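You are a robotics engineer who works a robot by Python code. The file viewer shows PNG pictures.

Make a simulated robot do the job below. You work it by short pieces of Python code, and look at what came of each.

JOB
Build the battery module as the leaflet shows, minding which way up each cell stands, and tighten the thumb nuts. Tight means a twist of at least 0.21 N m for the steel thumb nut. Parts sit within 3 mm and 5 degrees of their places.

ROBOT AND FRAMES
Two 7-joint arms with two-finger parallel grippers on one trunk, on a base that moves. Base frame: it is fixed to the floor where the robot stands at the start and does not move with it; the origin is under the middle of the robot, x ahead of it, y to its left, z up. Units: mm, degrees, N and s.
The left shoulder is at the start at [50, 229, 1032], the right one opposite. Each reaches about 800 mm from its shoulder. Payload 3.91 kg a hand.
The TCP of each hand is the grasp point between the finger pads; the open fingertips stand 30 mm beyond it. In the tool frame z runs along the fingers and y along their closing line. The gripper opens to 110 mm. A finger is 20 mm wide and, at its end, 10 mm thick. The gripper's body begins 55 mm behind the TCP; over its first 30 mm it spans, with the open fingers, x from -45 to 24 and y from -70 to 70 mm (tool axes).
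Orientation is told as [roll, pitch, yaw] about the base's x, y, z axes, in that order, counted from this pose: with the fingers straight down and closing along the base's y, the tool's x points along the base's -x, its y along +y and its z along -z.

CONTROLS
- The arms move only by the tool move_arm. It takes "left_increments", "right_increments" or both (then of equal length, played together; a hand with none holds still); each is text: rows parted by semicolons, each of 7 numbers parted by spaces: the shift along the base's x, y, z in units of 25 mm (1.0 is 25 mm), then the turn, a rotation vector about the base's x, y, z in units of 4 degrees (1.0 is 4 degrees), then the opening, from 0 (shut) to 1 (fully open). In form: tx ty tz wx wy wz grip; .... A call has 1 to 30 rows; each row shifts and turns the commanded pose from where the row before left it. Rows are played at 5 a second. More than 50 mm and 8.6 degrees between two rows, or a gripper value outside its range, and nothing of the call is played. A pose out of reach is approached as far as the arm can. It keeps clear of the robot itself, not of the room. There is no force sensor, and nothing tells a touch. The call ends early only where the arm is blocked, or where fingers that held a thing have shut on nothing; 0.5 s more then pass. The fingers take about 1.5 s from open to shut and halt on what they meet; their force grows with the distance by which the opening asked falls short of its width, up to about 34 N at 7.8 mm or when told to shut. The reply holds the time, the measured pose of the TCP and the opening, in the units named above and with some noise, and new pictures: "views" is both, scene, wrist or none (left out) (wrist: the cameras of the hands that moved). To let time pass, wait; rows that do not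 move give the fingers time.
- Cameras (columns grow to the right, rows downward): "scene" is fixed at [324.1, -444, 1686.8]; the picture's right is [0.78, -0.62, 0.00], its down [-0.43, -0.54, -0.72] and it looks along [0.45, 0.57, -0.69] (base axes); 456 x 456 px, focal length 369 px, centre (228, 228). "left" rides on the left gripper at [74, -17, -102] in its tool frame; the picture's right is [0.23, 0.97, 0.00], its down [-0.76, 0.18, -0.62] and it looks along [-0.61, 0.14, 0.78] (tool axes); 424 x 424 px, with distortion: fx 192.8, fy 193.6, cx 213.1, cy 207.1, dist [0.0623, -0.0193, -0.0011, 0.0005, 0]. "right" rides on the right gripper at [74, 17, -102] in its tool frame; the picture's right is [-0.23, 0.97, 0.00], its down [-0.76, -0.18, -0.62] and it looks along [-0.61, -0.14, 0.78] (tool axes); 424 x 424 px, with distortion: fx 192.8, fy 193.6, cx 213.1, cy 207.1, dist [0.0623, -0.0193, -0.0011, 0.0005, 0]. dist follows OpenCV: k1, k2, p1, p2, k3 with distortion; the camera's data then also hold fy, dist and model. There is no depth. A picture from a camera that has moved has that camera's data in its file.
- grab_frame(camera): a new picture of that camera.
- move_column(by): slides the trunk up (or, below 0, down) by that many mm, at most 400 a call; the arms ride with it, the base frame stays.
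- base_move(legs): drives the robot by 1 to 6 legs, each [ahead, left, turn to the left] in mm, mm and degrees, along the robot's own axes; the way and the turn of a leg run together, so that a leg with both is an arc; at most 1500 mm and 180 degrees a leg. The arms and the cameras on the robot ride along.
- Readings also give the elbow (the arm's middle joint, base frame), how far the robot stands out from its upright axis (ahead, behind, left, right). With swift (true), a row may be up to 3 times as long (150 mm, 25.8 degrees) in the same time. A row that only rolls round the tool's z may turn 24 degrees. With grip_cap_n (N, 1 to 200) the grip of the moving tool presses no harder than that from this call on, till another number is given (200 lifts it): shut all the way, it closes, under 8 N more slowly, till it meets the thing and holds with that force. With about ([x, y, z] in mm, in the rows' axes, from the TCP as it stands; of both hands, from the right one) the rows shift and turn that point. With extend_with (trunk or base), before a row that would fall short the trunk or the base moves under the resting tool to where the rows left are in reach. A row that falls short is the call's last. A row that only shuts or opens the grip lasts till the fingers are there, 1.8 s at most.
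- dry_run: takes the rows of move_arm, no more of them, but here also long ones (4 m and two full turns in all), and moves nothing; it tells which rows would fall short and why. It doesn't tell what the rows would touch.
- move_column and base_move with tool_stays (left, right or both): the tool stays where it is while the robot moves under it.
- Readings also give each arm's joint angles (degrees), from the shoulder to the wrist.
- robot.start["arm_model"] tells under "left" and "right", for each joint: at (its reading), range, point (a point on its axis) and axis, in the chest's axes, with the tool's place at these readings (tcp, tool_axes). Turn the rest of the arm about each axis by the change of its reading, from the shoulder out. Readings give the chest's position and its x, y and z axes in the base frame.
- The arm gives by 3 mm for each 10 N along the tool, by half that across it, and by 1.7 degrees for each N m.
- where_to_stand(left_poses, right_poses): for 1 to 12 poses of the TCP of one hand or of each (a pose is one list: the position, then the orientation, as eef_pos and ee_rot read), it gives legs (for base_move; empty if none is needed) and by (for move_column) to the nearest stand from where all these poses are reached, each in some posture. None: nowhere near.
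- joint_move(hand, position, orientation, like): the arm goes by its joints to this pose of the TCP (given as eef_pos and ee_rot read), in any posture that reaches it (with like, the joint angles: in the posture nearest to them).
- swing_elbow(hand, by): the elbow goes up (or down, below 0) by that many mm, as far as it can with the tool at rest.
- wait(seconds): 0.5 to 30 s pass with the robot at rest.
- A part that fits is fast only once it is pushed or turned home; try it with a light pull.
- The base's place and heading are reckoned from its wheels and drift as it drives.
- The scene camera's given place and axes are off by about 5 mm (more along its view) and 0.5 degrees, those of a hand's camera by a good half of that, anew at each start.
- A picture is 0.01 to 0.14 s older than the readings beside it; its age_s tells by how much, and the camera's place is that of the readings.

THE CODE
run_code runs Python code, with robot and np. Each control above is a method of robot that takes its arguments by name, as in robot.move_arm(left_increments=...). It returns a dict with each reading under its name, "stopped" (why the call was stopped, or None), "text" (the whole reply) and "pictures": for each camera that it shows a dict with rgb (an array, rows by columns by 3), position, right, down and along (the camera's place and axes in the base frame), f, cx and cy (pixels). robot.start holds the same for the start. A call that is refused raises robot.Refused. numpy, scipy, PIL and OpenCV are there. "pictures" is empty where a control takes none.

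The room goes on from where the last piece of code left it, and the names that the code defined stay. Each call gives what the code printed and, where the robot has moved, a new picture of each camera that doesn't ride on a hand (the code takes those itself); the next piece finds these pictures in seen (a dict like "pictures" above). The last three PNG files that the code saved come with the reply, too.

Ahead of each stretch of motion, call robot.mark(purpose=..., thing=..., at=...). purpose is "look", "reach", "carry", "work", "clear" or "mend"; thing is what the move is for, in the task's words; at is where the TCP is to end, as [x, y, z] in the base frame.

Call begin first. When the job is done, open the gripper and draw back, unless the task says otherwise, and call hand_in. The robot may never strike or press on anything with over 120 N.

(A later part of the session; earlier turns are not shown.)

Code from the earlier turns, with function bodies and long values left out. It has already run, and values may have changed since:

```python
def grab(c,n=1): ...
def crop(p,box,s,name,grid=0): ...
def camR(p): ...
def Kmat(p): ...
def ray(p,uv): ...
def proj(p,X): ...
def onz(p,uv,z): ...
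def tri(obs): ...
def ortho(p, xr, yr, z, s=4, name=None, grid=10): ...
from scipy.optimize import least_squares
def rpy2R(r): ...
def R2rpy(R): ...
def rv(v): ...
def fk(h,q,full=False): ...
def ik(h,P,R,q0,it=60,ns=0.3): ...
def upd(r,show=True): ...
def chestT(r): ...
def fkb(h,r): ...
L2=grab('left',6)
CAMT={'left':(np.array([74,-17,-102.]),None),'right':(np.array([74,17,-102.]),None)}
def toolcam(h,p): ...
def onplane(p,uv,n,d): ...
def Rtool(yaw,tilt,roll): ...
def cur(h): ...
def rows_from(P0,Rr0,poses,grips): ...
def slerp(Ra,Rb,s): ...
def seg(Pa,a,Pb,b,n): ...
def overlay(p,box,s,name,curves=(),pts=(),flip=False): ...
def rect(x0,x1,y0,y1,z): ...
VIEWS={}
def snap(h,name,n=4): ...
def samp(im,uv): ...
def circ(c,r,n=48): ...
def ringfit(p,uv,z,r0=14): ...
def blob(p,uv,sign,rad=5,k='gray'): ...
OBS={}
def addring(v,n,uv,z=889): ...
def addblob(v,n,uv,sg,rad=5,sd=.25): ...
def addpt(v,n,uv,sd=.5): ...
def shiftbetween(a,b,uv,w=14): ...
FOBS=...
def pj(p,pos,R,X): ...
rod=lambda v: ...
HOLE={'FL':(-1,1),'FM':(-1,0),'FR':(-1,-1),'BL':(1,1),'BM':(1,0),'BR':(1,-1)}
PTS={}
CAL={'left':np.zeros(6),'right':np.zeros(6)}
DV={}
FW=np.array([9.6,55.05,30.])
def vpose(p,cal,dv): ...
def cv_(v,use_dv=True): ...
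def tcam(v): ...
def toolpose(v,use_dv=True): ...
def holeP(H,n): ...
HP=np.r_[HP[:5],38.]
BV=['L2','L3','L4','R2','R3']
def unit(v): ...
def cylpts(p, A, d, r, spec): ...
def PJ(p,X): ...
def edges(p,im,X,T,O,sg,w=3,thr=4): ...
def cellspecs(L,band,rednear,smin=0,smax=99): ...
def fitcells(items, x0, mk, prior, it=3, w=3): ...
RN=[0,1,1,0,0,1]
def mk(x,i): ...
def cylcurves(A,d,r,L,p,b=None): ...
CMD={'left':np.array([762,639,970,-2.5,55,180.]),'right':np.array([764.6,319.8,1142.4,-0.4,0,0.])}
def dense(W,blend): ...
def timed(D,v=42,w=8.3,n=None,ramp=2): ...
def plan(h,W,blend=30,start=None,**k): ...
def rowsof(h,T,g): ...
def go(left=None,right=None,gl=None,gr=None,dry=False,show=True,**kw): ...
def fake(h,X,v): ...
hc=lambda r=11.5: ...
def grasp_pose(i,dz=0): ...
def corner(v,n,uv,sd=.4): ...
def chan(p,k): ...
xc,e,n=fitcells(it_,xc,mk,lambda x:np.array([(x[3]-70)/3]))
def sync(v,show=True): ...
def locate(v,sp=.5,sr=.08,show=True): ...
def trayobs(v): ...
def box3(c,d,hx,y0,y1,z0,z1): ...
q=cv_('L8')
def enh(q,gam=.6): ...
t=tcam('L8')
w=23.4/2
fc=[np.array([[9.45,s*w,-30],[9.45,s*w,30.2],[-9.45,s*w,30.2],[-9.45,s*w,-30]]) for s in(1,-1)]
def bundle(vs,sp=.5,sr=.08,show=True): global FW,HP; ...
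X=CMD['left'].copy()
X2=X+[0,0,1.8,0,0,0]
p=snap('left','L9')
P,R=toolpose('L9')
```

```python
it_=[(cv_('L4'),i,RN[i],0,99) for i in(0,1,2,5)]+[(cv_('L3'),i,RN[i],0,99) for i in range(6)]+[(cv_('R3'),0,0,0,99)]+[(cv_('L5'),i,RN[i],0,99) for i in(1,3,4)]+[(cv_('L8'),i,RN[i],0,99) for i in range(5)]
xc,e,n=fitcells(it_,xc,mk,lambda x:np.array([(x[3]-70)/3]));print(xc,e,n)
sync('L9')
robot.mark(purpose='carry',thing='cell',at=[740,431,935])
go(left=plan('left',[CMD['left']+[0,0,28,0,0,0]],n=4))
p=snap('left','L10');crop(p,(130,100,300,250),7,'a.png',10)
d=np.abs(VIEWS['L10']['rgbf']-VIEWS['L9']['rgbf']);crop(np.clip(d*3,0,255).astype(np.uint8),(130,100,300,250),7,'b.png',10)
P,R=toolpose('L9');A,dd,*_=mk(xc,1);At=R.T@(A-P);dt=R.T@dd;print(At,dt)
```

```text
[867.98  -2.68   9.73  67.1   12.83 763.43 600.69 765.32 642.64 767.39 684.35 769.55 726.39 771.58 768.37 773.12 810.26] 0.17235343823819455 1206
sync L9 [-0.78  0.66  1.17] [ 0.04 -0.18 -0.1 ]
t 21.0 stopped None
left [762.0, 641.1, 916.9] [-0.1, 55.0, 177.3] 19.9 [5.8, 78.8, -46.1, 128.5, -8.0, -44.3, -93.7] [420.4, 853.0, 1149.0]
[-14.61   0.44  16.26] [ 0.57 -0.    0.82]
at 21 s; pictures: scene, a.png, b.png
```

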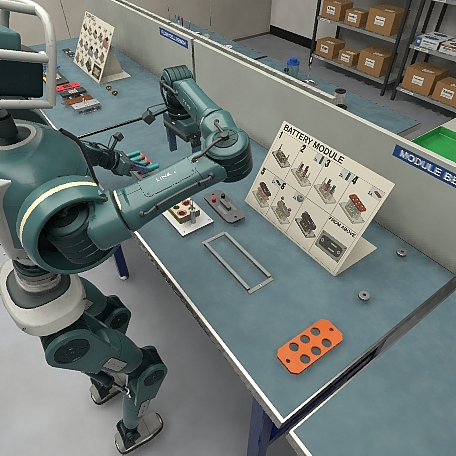

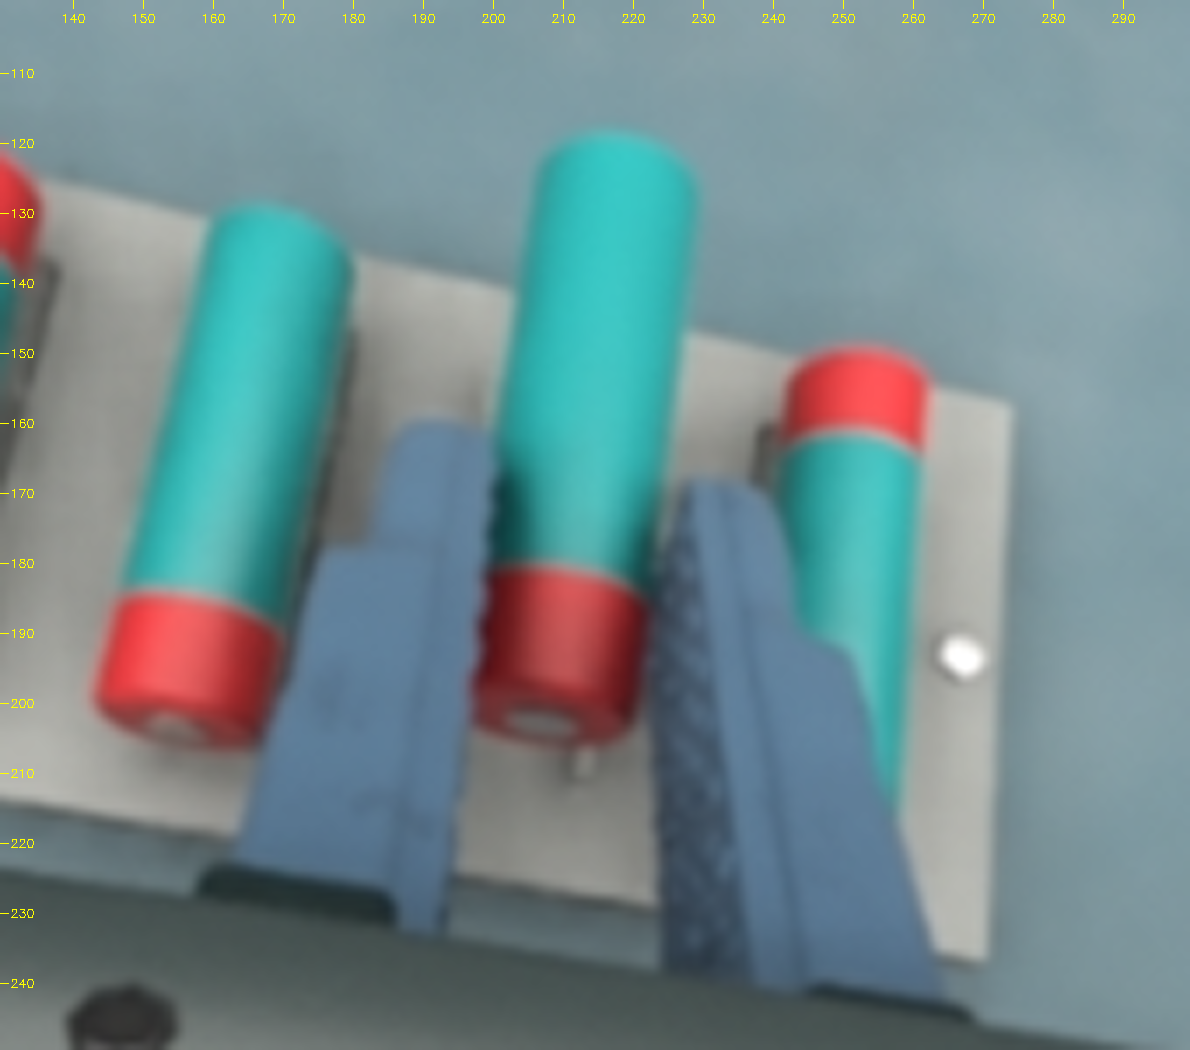

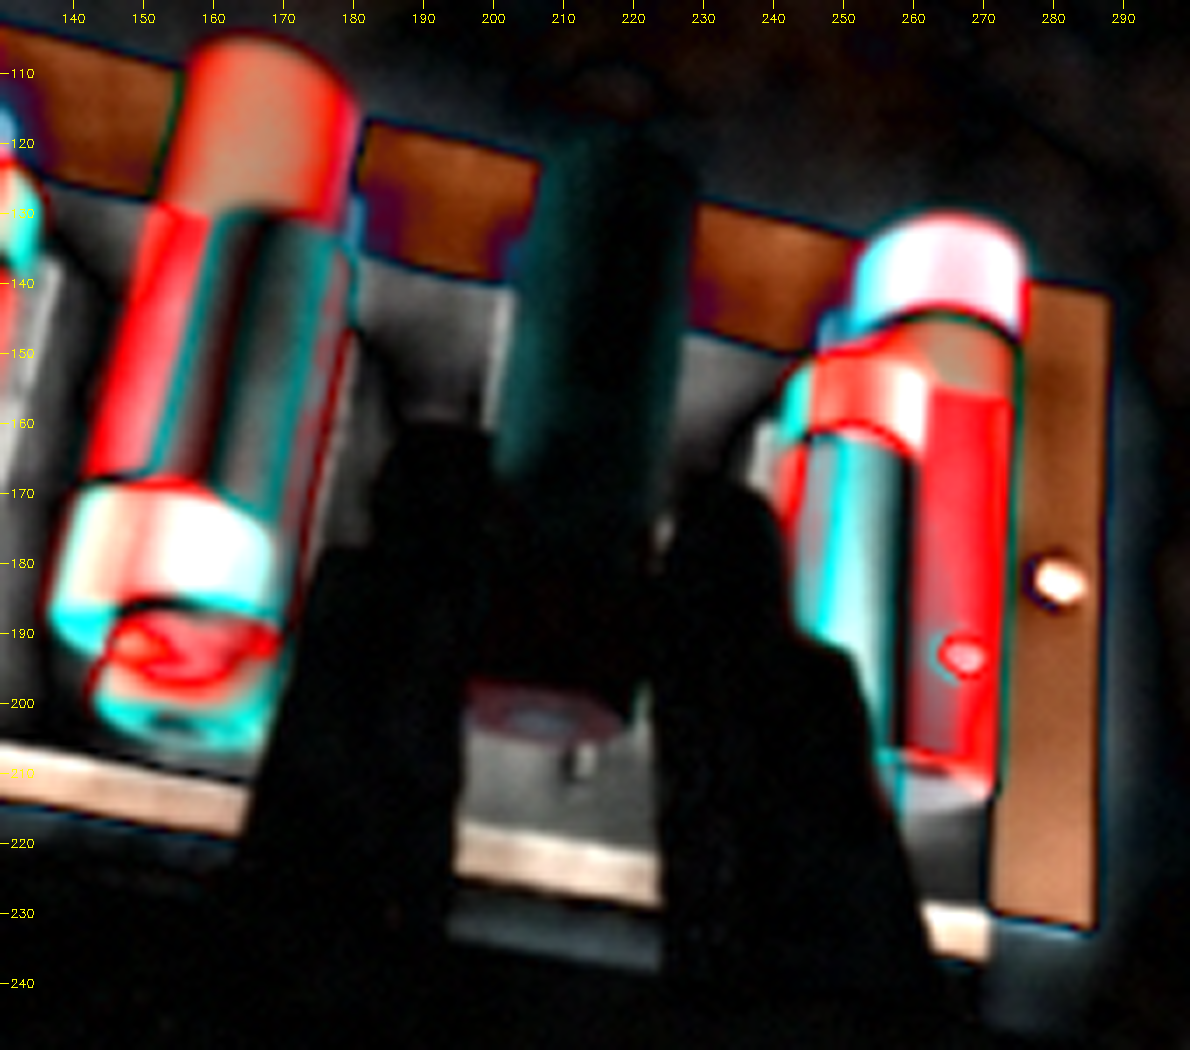

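```python
def boxpts(x,y,z,st=5):
    ax=[np.linspace(a,b,max(2,int(abs(b-a)/st)+1)) for a,b in(x,y,z)];g=np.array(np.meshgrid(*ax)).reshape(3,-1).T
    m=np.zeros(len(g),bool)
    for k,(a,b) in enumerate((x,y,z)): m|=np.isclose(g[:,k],a)|np.isclose(g[:,k],b)
    return g[m]
def handpts(h,op):
    w=op/2;cy=CAMT[h][0][1]
    return {'fing':np.concatenate([boxpts((-10,10),(s*w,s*(w+10)),(5,30),2.5) for s in(1,-1)]+[boxpts((-10,10),(s*w,s*(w+15)),(-55,6),3) for s in(1,-1)]),
     'body':np.concatenate([boxpts((-26,26),(-62,62),(-95,-55),7),boxpts((-45,0),(-25,25),(-100,-60),7),boxpts((-45,45),(-45,45),(-235,-95),15)]),
     'cam':boxpts((55,105),(cy-22,cy+22),(-135,-85),10)}
PLACED=[];LEFTC=[0,2,3,4,5];EXTRA=[]
def sdbox(P,c,yaw,hw):
    d=np.abs((P-c)@rod([0,0,yaw]))-hw;return np.linalg.norm(np.maximum(d,0),axis=1)+np.minimum(d.max(1),0)
def sdcyl(P,c,r,z1):
    d=np.c_[np.linalg.norm(P[:,:2]-np.array(c)[:2],axis=1)-r,P[:,2]-z1];return np.linalg.norm(np.maximum(d,0),axis=1)+np.minimum(d.max(1),0)
POSTY=70.
def postP(s): return np.r_[HP[:2],961]+rod([0,0,HP[3]])@[0,s*POSTY,0]
def obst(P):
    o={'bench':np.where(P[:,0]>590,P[:,2]-854,np.hypot(590-P[:,0],np.maximum(P[:,2]-854,0))),'holder':sdbox(P,np.r_[HP[:2],HP[2]-15],HP[3],[39,55,15])}
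    for s in(1,-1): o['post%d'%s]=np.minimum(sdcyl(P,postP(s),4,961),sdcyl(P,postP(s),7.5,915))
    for n in PLACED: o[n]=sdcyl(P,holeP(HP,n),10.5,932)
    for i in LEFTC: o['c%d'%i]=sdbox(P,np.array([xc[5+2*i]+34,xc[6+2*i]-1.6,868]),-2.68,[35,10.5,10.5])
    for n,f in EXTRA: o[n]=f(P)
    return o
def clear(h,T,op,load=None,start=None,lim=25):
    T=np.r_[[CMD[h] if start is None else start],T];T=np.array([np.interp(np.arange(0,len(T)-.9,1/3),np.arange(len(T)),T[:,k]) for k in range(6)]).T
    H=handpts(h,op);best={}
    if load is not None: H['load']=load
    for j,t in enumerate(T):
        R=Rtool(*t[3:])
        for a,Q in H.items():
            for b,d in obst(Q@R.T+t[:3]).items():
                if d.min()<best.get((a,b),(lim,))[0]: best[a,b]=(round(float(d.min()),1),round(j/3,1))
    return best
def cellload(At,dt):
    e1=unit(np.cross(dt,[0,1,0]));e2=np.cross(dt,e1);a=np.linspace(0,2*np.pi,16,endpoint=False)
    return np.array([At+s*dt+10.5*(np.cos(t)*e1+np.sin(t)*e2) for s in np.linspace(-1,68.5,12) for t in a])
def place_pose(n,dz,At,dt,ang=(-2.5,35,0)):
    return np.r_[holeP(HP,n)+[0,0,dz]-Rtool(*ang)@(At+68.3*dt),ang]
H0=place_pose('FL',6,At,dt);print(H0)
TL=plan('left',[[762,610,970,-2.5,45,125],[735,490,990,-2.5,35,20],H0+[0,0,14,0,0,0],H0],blend=[50,40,12],w=8.4)
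RW=[772,185,995,90,12,270];CMD['right'][3:]=[90,0,90.4]
TR=plan('right',[[770,200,1080,90,8,200],RW],blend=80,n=len(TL))
print(len(TL),clear('left',TL,20,cellload(At,dt)),clear('right',TR,110))
print(go(left=TL,right=TR,dry=True))
overlay(fake('right',RW,'R3'),(0,0,424,424),2,'a.png',hc())
```

```text
[738.71 432.07 968.53  -2.5   35.     0.  ]
24 {('fing', 'c0'): (17.9, 0.0), ('fing', 'c2'): (17.2, 0.0), ('load', 'c0'): (24.6, 1.7), ('load', 'post1'): (3.6, 21.7), ('fing', 'post1'): (12.2, 22.3), ('load', 'holder'): (5.8, 24.0)} {}
every row is in reach
at 21 s; pictures: scene, a.png
```

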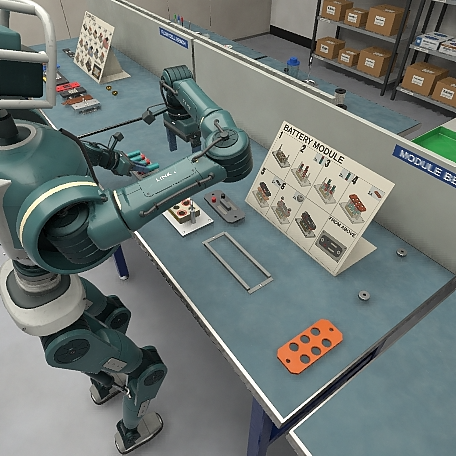

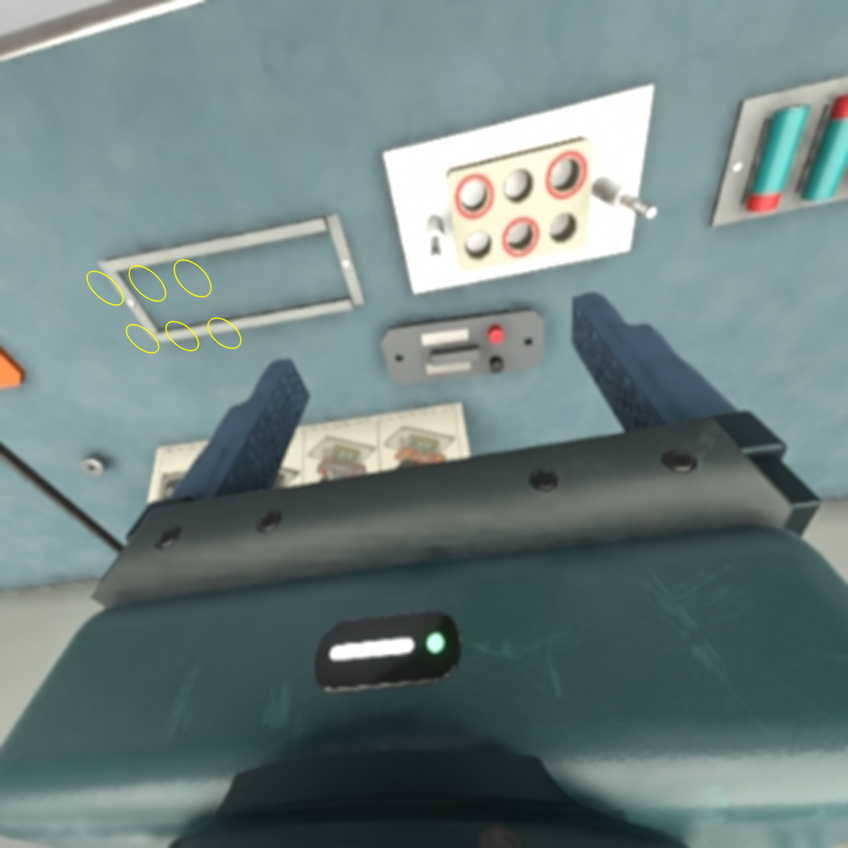

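```python
TL=plan('left',[[760,600,975,-2.5,42,105],[715,470,990,-2.5,35,0],H0+[-3,0,14,0,0,0],H0],blend=[50,30,12],w=8.4,v=35)
TR=plan('right',[[770,200,1080,90,8,200],RW],blend=80,n=len(TL))
print(len(TL),clear('left',TL,20,cellload(At,dt)))
t=go(left=TL,right=TR,dry=True);print(t)
if t.startswith('every'):
    go(left=TL,right=TR)
    a=snap('left','L11');b=snap('right','R11')
    crop(a,(0,0,424,424),3,'a.png',20);crop(b,(0,0,424,424),3,'b.png',20)
```

```text
25 {('fing', 'c0'): (17.9, 0.0), ('fing', 'c2'): (17.2, 0.0), ('load', 'c0'): (23.9, 2.0), ('load', 'post1'): (18.0, 22.7), ('load', 'holder'): (5.8, 25.0), ('fing', 'post1'): (16.8, 25.0)}
every row is in reach
t 26.4 stopped None
left [738.9, 428.2, 968.2] [0.1, -35.2, -2.7] 19.9 [12.5, 12.7, -35.5, 133.4, -2.3, -107.0, 34.7] [480.0, 606.8, 926.5]
right [773.1, 185.5, 994.0] [-11.9, -0.1, 180.0] 110.1 [94.7, 44.6, -103.5, 110.0, -84.9, 68.5, 63.2] [629.6, -109.8, 1234.6]
[349.1, 324.7, -0.1] [347.5, 323.9, 1222.3] [527.0, 295.0, 354.0, 498.0]
at 26 s; pictures: scene, a.png, b.png
```

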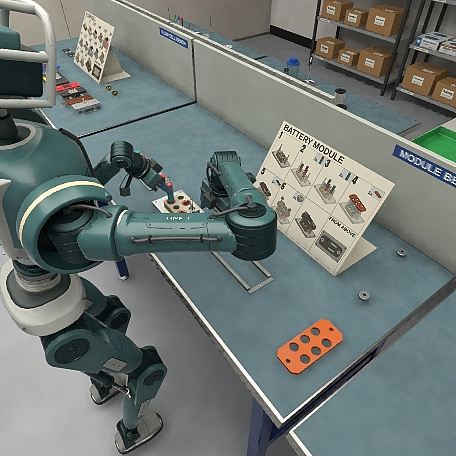

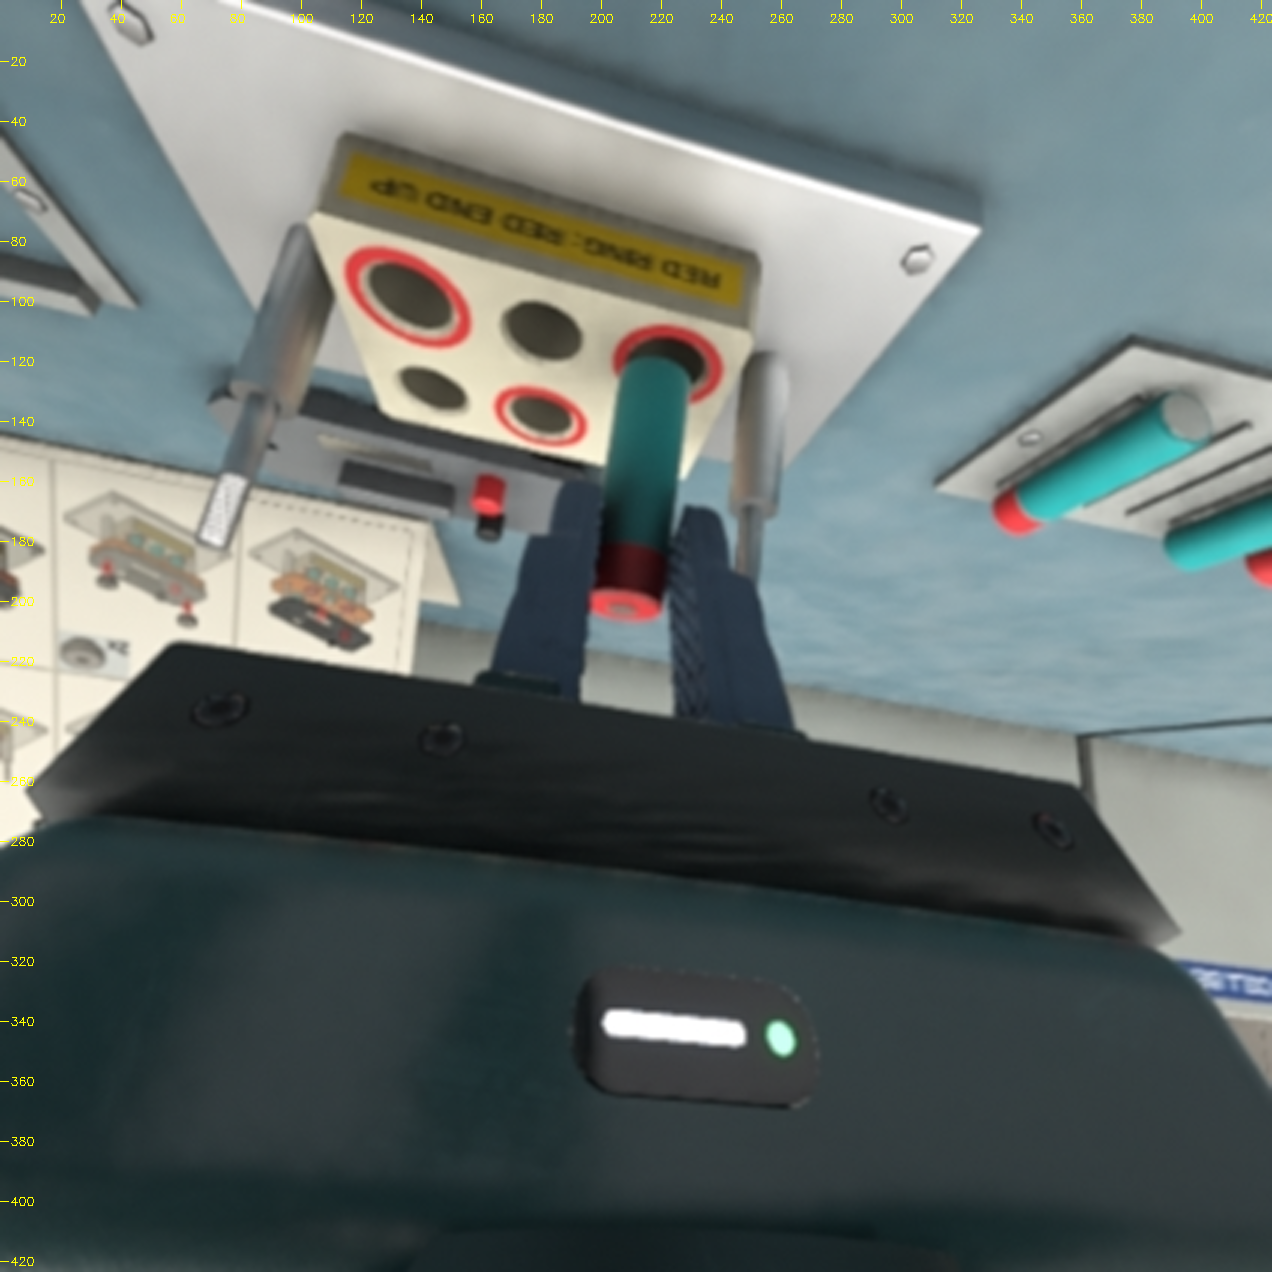

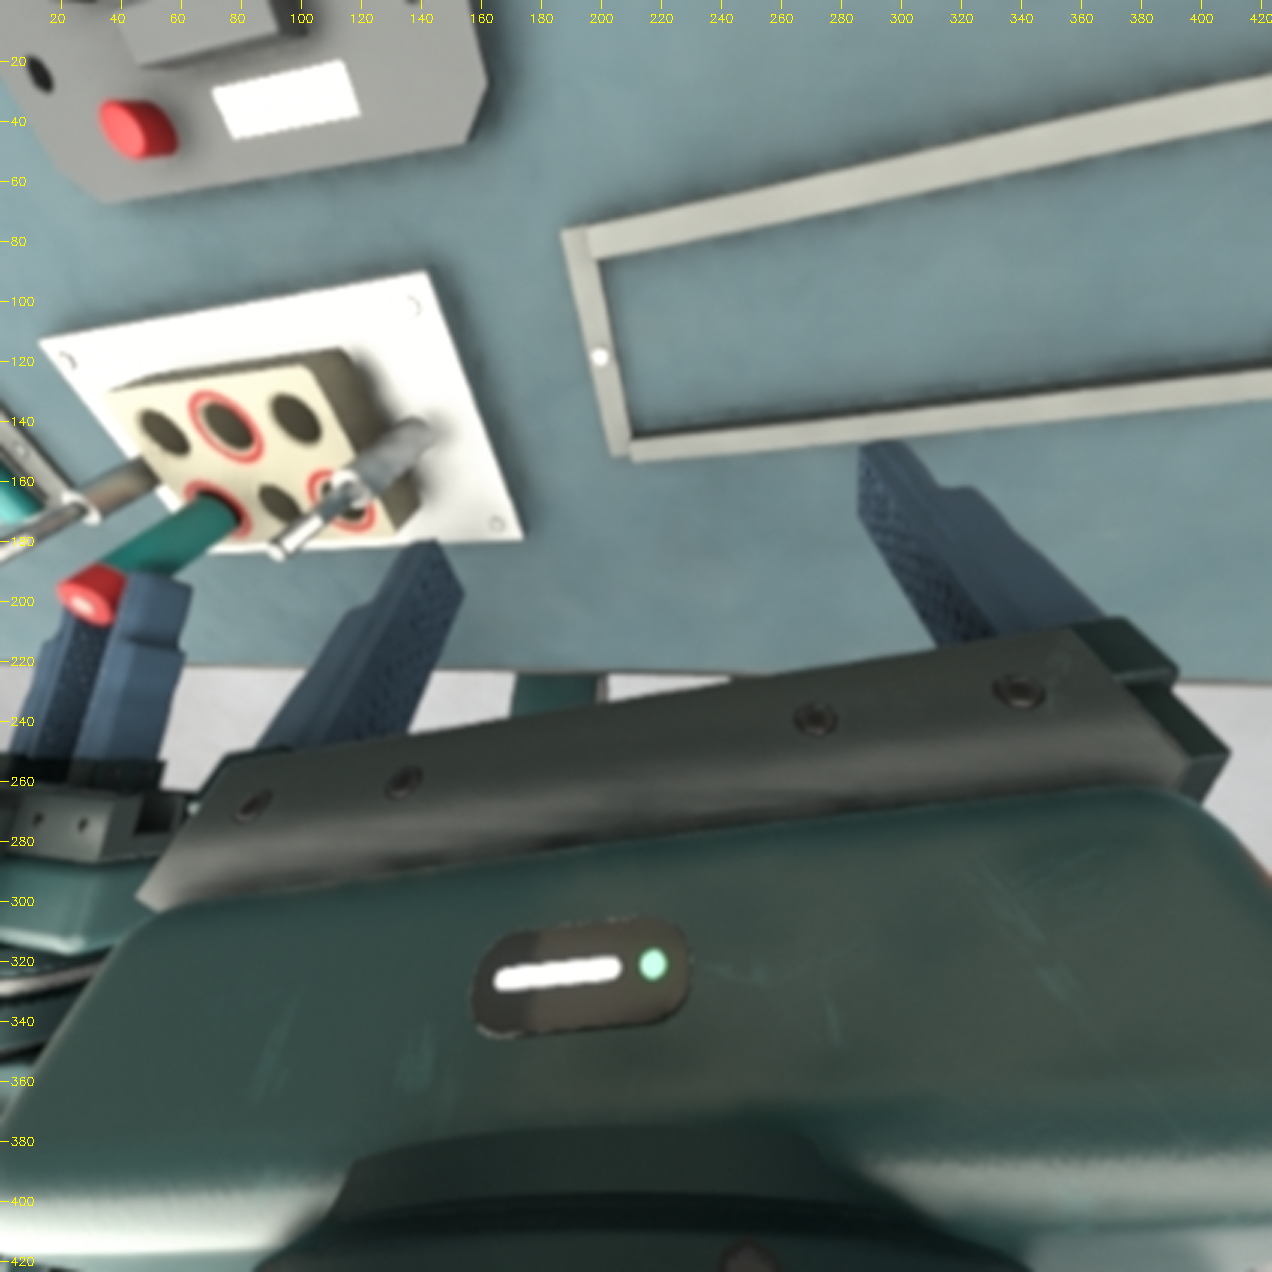

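```python
def holderobs(v,rings=('FL','FR','BM'),corners=('bFL','bFR','bBL','bBR'),show=False):
    q=cv_(v)
    for n in rings:
        o=ringfit(q,proj(q,holeP(HP,n)),HP[2])
        if show: print(v,n,o)
        if o and o[3]<.35 and o[2]>=20: OBS.setdefault(v,{})[n]=(o[0],.15 if o[2]>36 else .4)
    for n in corners:
        u=proj(q,PTS[n])
        if 6<u[0]<417 and 6<u[1]<417: corner(v,n,u)
for n,uv in(('bFR',(174,179)),('bBR',(142,89.5))): corner('R11',n,uv)
for n,uv in(('bFR',(191,76)),('bBR',(206,146.8))): corner('R3',n,uv)
holderobs('L11',corners=('bFL',),show=True);holderobs('R11',rings=('FR','BM'),corners=('bBL',),show=True)
addblob('R11','railL',(199.5,118.5),1,5);addblob('R11','lidL',(13,24),-1,8);addblob('L11','sR',(343,145.6),1,4,.6)
corner('L11','tFR',(377,114.5),.8)
crop(VIEWS['L11'],(55,60,275,215),6,'a.png',10);crop(VIEWS['R11'],(0,100,150,215),9,'b.png',10)
BV+=['L11','R11'];bundle(BV,show=2)
```

```text
L11 FL (array([221.89, 122.82]), np.float64(14.285922497527801), 33, np.float64(0.1723255919032078))
L11 FR (array([136.22, 100.45]), np.float64(14.23083170633961), 48, np.float64(0.04084368621149882))
L11 BM (array([179.82, 139.33]), np.float64(14.12589613255491), 38, np.float64(0.07274810964947502))
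R11 FR (array([113.32, 166.92]), np.float64(13.8919149765259), 24, np.float64(0.15585688839809547))
R11 BM (array([ 74.97, 142.46]), np.float64(13.727381244777094), 39, np.float64(0.07987984590906054))
L2 [-0.1   0.13  0.16  0.    0.01  0.01] rms 0.13 {}
L3 [ 0.01 -0.18 -0.09 -0.    0.02  0.05] rms 0.32 {}
L4 [-0.14  0.2  -0.44 -0.    0.03  0.03] rms 0.20 {}
R2 [-0.45 -0.16 -0.29 -0.02  0.07  0.  ] rms 0.15 {}
R3 [ 0.25  0.35  0.03  0.09 -0.05 -0.05] rms 0.35 {'shL': [0.5, 1.6]}
L5 [ 0.01 -0.05 -0.32  0.05  0.03  0.  ] rms 0.14 {}
L6 [ 0.31  0.28 -0.21  0.05  0.    0.01] rms 0.11 {}
L8 [ 0.19 -0.35  0.18 -0.02 -0.01 -0.  ] rms 0.06 {}
L11 [-0.56  0.03 -0.47  0.01  0.06 -0.  ] rms 1.43 {'sR': [-2.3, 4.3]}
R11 [ 0.33 -0.21  0.34  0.03 -0.05  0.02] rms 0.26 {}
cal {'left': array([ 1.49,  1.16, -0.07, -0.12, -0.13,  0.1 ]), 'right': array([ 0.22,  3.41, -4.9 ,  0.21, -0.22, -0.19])} 
HP [777.54 394.81 888.91  -2.58  35.95  37.91] [0.35 0.3  0.52 0.14 0.1  0.16] FW [ 9.56 55.43 29.79] cost 58.21657672820698 128
{'sR': [795.2, 576.1, 858.3], 'sL': [807.4, 832.0, 858.3], 'lidL': [910.9, 397.3, 866.5], 'bFL': [723.8, 502.4, 860.9], 'bBL': [841.6, 496.0, 860.9], 'postL': [780.7, 466.5, 960.9], 'shL': [781.3, 464.4, 914.3], 'redtop': [888.6, 363.1, 880.9], 'tFR': [750.4, 571.3, 856.7], 'tBR': [839.9, 567.7, 856.7], 'hBL': [817.3, 448.3, 887.9], 'hanFL': [898.9, 343.6, 881.5], 'tBL': [852.8, 836.8, 856.7], 'railL': [789.9, 230.9, 855.0], 'bFR': [714.5, 293.3, 860.9], 'bBR': [831.5, 288.6, 860.9]}
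at 26 s; pictures: a.png, b.png
```

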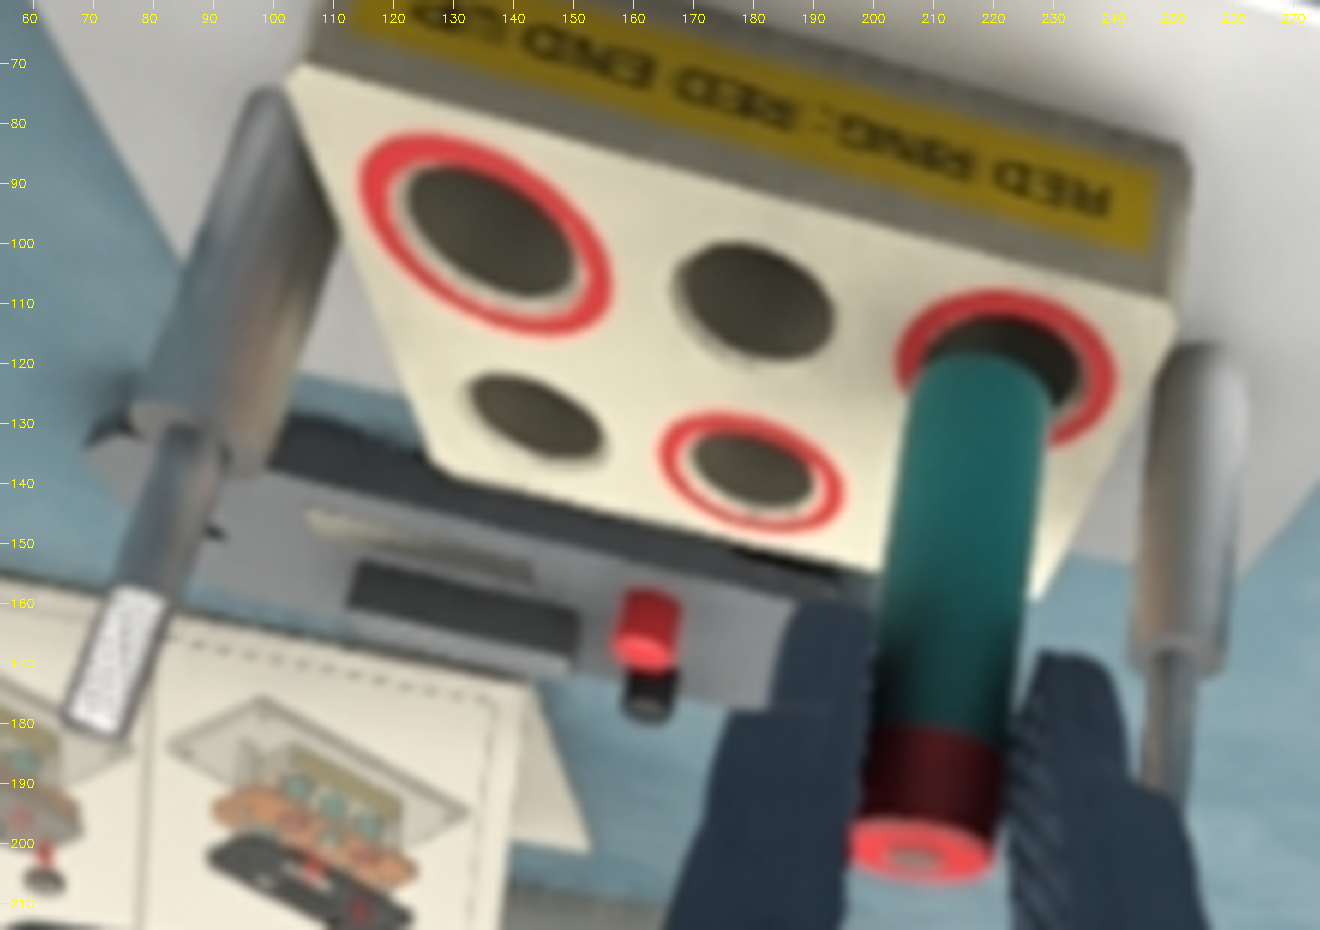

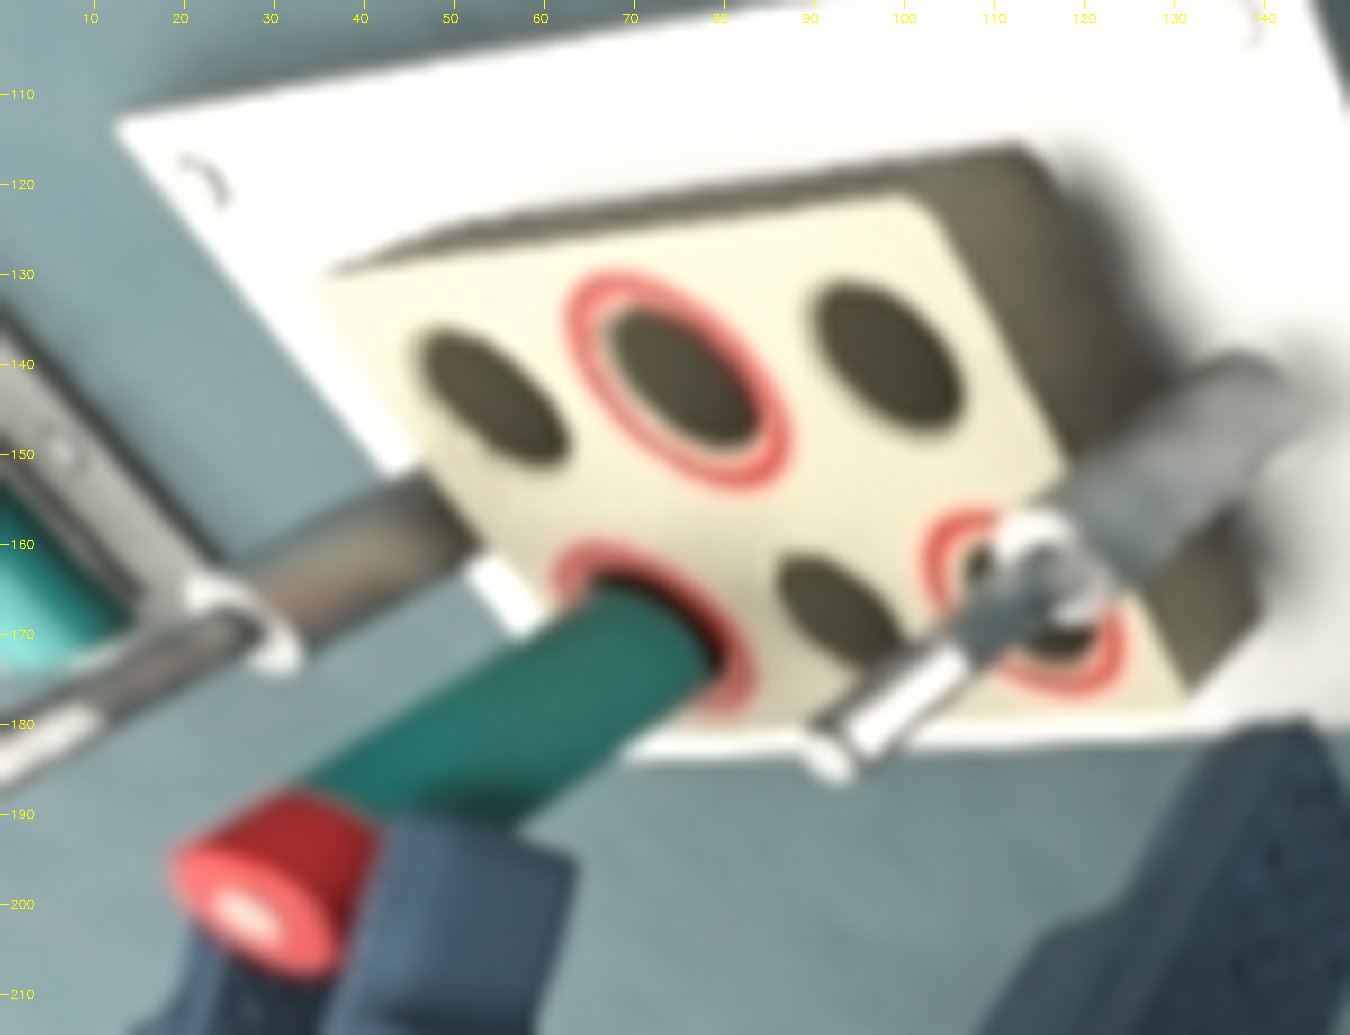

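```python
del OBS['L11']['sR'];del OBS['R3']['shL']
addpt('R11','postR',(91.7,183.8));addpt('L11','postR',(69,181.6),.7);addpt('R11','shR',(116.3,162.7));addpt('L11','shR',(87.3,133),.7);addpt('R11','shL',(26.6,168.8));addpt('L11','shL',(250.3,169),.7)
addpt('L11','redtop',(161.5,167.8));addpt('R11','redtop',(42,42.5),.8)
bundle(BV,show=2)
def fitheld(vl,vr,rn,At,dt,show=True,rs=(20,99)):
    P,R=toolpose(vl);A0=P+R@At;d0=R@dt
    mkh=lambda x,i:(x[:3],unit([x[3],x[4],-1]),x[5+i],x[7+i],12.83 if rn else x[7+i]-54.27)
    x0=np.r_[A0,-d0[:2]/d0[2],10,10,67.5,67.5]
    its=[(cv_(vl),0,rn,11,99)]+([(cv_(vr),1,rn,*rs)] if vr else [])
    x,e,n=fitcells(its,x0,mkh,lambda x:(x-x0)/[1.,.5,1.5,.01,.01,.5,.5,1,1])
    d=unit([x[3],x[4],-1]);B=x[:3]+68.3*d
    if show: print('held',x,'res',round(e,2),n,'tilt deg',np.degrees(x[3:5]),'\n bottom',B,'predicted',A0+68.3*d0,'in tool',R.T@(x[:3]-P),R.T@d*100)
    return x[:3],d,B
A,d,B=fitheld('L11','R11',1,At,dt);print(B-holeP(HP,'FL'));print(toolpose('L11')[0],CMD['left'])
def showheld(vl,vr,A,d):
    for v,nm,w in((vl,'a.png',70),(vr,'b.png',60)):
        if v is None: continue
        q=cv_(v);u=proj(q,A+45*d).astype(int);x0,y0=np.clip(u-w,0,424-2*w)
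        overlay(q,(x0,y0,x0+2*w,y0+2*w),8,nm,cylcurves(A-d,d,10.5,69.3,q)+[(c,1) for c in hc(11)],flip=True)
showheld('L11','R11',A,d)
```

```text
L2 [-0.1   0.12  0.15 -0.    0.01  0.  ] rms 0.11 {}
L3 [ 0.04 -0.19 -0.12 -0.01  0.02  0.04] rms 0.30 {}
L4 [-0.08  0.12 -0.52  0.    0.04  0.02] rms 0.18 {}
R2 [-0.44 -0.24 -0.24 -0.02  0.07  0.01] rms 0.11 {}
R3 [ 0.19  0.24  0.11  0.08 -0.06 -0.03] rms 0.19 {}
L5 [ 0.05 -0.15 -0.36  0.05  0.04 -0.  ] rms 0.13 {}
L6 [ 0.28  0.26 -0.18  0.03 -0.    0.01] rms 0.11 {}
L8 [ 0.16 -0.38  0.21 -0.03 -0.02 -0.01] rms 0.06 {}
L11 [-0.78 -0.14 -0.38 -0.01  0.07  0.01] rms 0.30 {}
R11 [ 0.34 -0.4   0.07  0.02 -0.06 -0.  ] rms 0.39 {}
cal {'left': array([ 1.49,  1.14, -0.01, -0.12, -0.13,  0.09]), 'right': array([ 0.32,  3.34, -4.79,  0.2 , -0.25, -0.21])} 
HP [777.67 394.57 888.68  -2.56  35.99  37.93] [0.35 0.3  0.53 0.14 0.1  0.15] FW [ 9.56 55.41 29.81] cost 38.41999572501382 135
{'sR': [795.4, 575.8, 858.0], 'sL': [807.6, 832.1, 858.0], 'lidL': [911.0, 397.0, 866.2], 'bFL': [723.5, 502.1, 861.1], 'bBL': [841.4, 496.1, 861.1], 'postL': [780.8, 466.3, 960.7], 'shL': [781.3, 465.9, 915.8], 'redtop': [888.8, 362.4, 880.1], 'tFR': [750.4, 571.2, 856.5], 'tBR': [840.1, 567.5, 856.5], 'hBL': [817.4, 448.3, 887.7], 'hanFL': [898.9, 343.6, 881.3], 'tBL': [852.9, 836.8, 856.5], 'railL': [790.1, 230.4, 855.9], 'bFR': [714.5, 293.1, 861.1], 'bBR': [831.6, 288.2, 861.1], 'postR': [775.4, 321.1, 960.7], 'shR': [775.0, 321.9, 916.3]}
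held [760.56 429.17 961.45  -0.    -0.01   9.18   8.9   68.7   68.21] res 0.12 109 tilt deg [-0.06 -0.46] 
 bottom [760.49 428.62 893.15] predicted [759.82 429.12 893.78] in tool [-14.99   0.53  17.29] [57.35 -0.86 81.91]
[ 0.16 -2.75  4.47]
[738.37 429.68 967.03] [738.71 432.07 968.53  -2.5   35.     0.  ]
at 26 s; pictures: a.png, b.png
```

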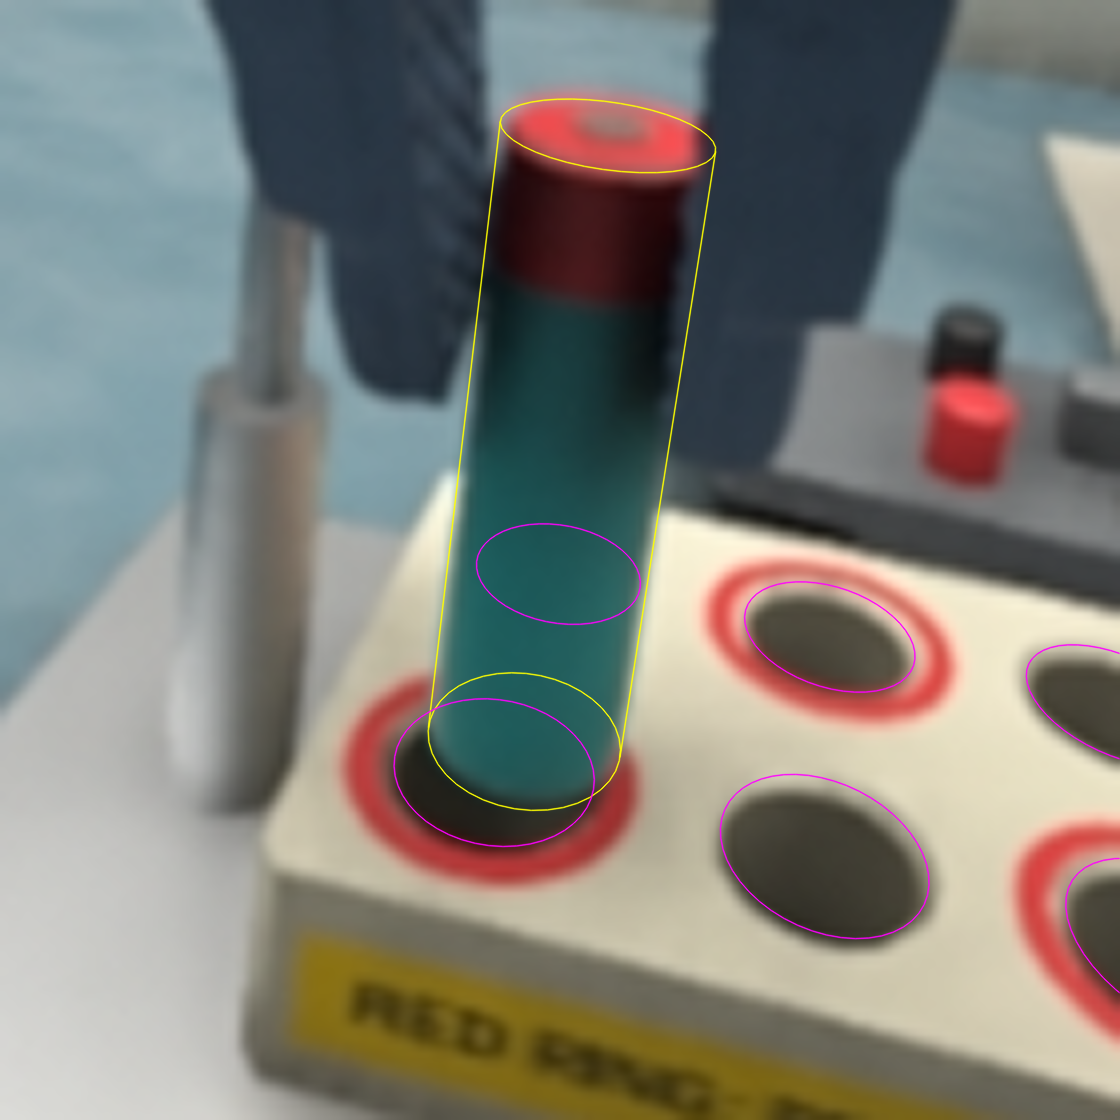

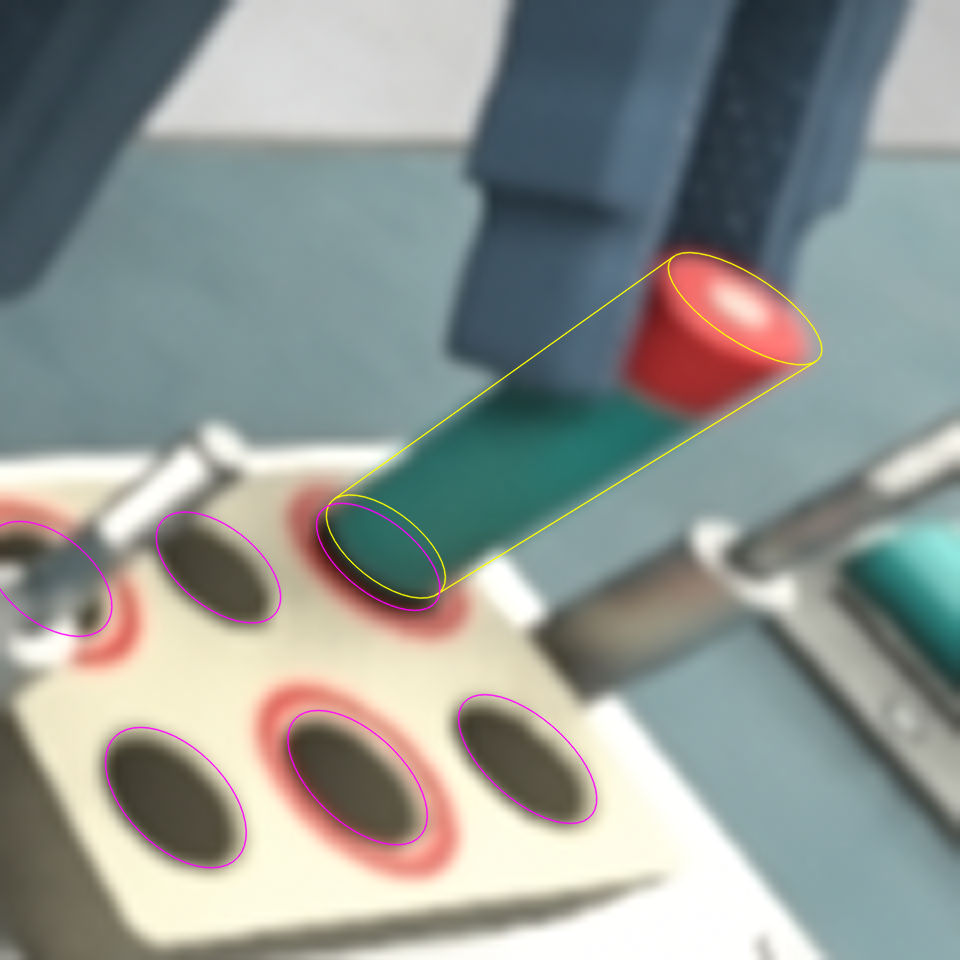

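```python
sync('L11')
e=holeP(HP,'FL')-B
go(left=plan('left',[CMD['left']+[e[0],e[1],-3,0,0,0]],n=2))
def meas(vl,vr,hole,rn,ringsl,ringsr,At,dt):
    snap('left',vl);holderobs(vl,rings=ringsl,corners=('bFL',));locate(vl)
    if vr: snap('right',vr);holderobs(vr,rings=ringsr,corners=('bBL','bFR','bBR'));addblob(vr,'railL',proj(cv_(vr),PTS['railL']),1,5);locate(vr)
    A,d,B=fitheld(vl,vr,rn,At,dt);print('offset',B-holeP(HP,hole),'tool',toolpose(vl)[0],CMD['left']);showheld(vl,vr,A,d);return A,d,B
A,d,B=meas('L12','R12','FL',1,('FL','FR','BM'),('FR','BM'),At,dt)
```

```text
sync L11 [-0.34 -2.39 -1.49] [ 0.03  0.04 -0.18]
t 27.2 stopped None
left [739.9, 433.4, 964.2] [0.1, -35.2, -2.7] 19.9 [12.0, 13.4, -34.8, 133.5, -1.8, -106.3, 34.4] [478.5, 610.4, 927.3]
locate L12 [-0.94 -0.01 -0.94 -0.01  0.11  0.02] {'FL': [-0.2, -0.4], 'FR': [-0.0, 0.0], 'BM': [0.0, -0.1], 'bFL': [0.2, -0.1]}
locate R12 [ 0.35 -0.58  0.17 -0.02 -0.04 -0.02] {'FR': [0.0, 0.4], 'BM': [-0.0, 0.0], 'bBL': [-0.1, -0.3], 'bFR': [0.0, -0.0], 'bBR': [-0.1, -0.1], 'railL': [0.3, -0.1]}
held [760.89 433.1  958.88  -0.    -0.01   9.16   8.9   68.73  67.76] res 0.15 109 tilt deg [-0.25 -0.48] 
 bottom [760.6  432.52 890.58] predicted [760.27 433.08 891.14] in tool [-14.88   0.62  17.13] [57.55 -1.1  81.77]
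offset [0.27 1.15 1.9 ] tool [738.88 433.48 964.41] [738.21 432.43 964.03  -2.5   35.     0.  ]
at 27 s; pictures: scene, a.png, b.png
```

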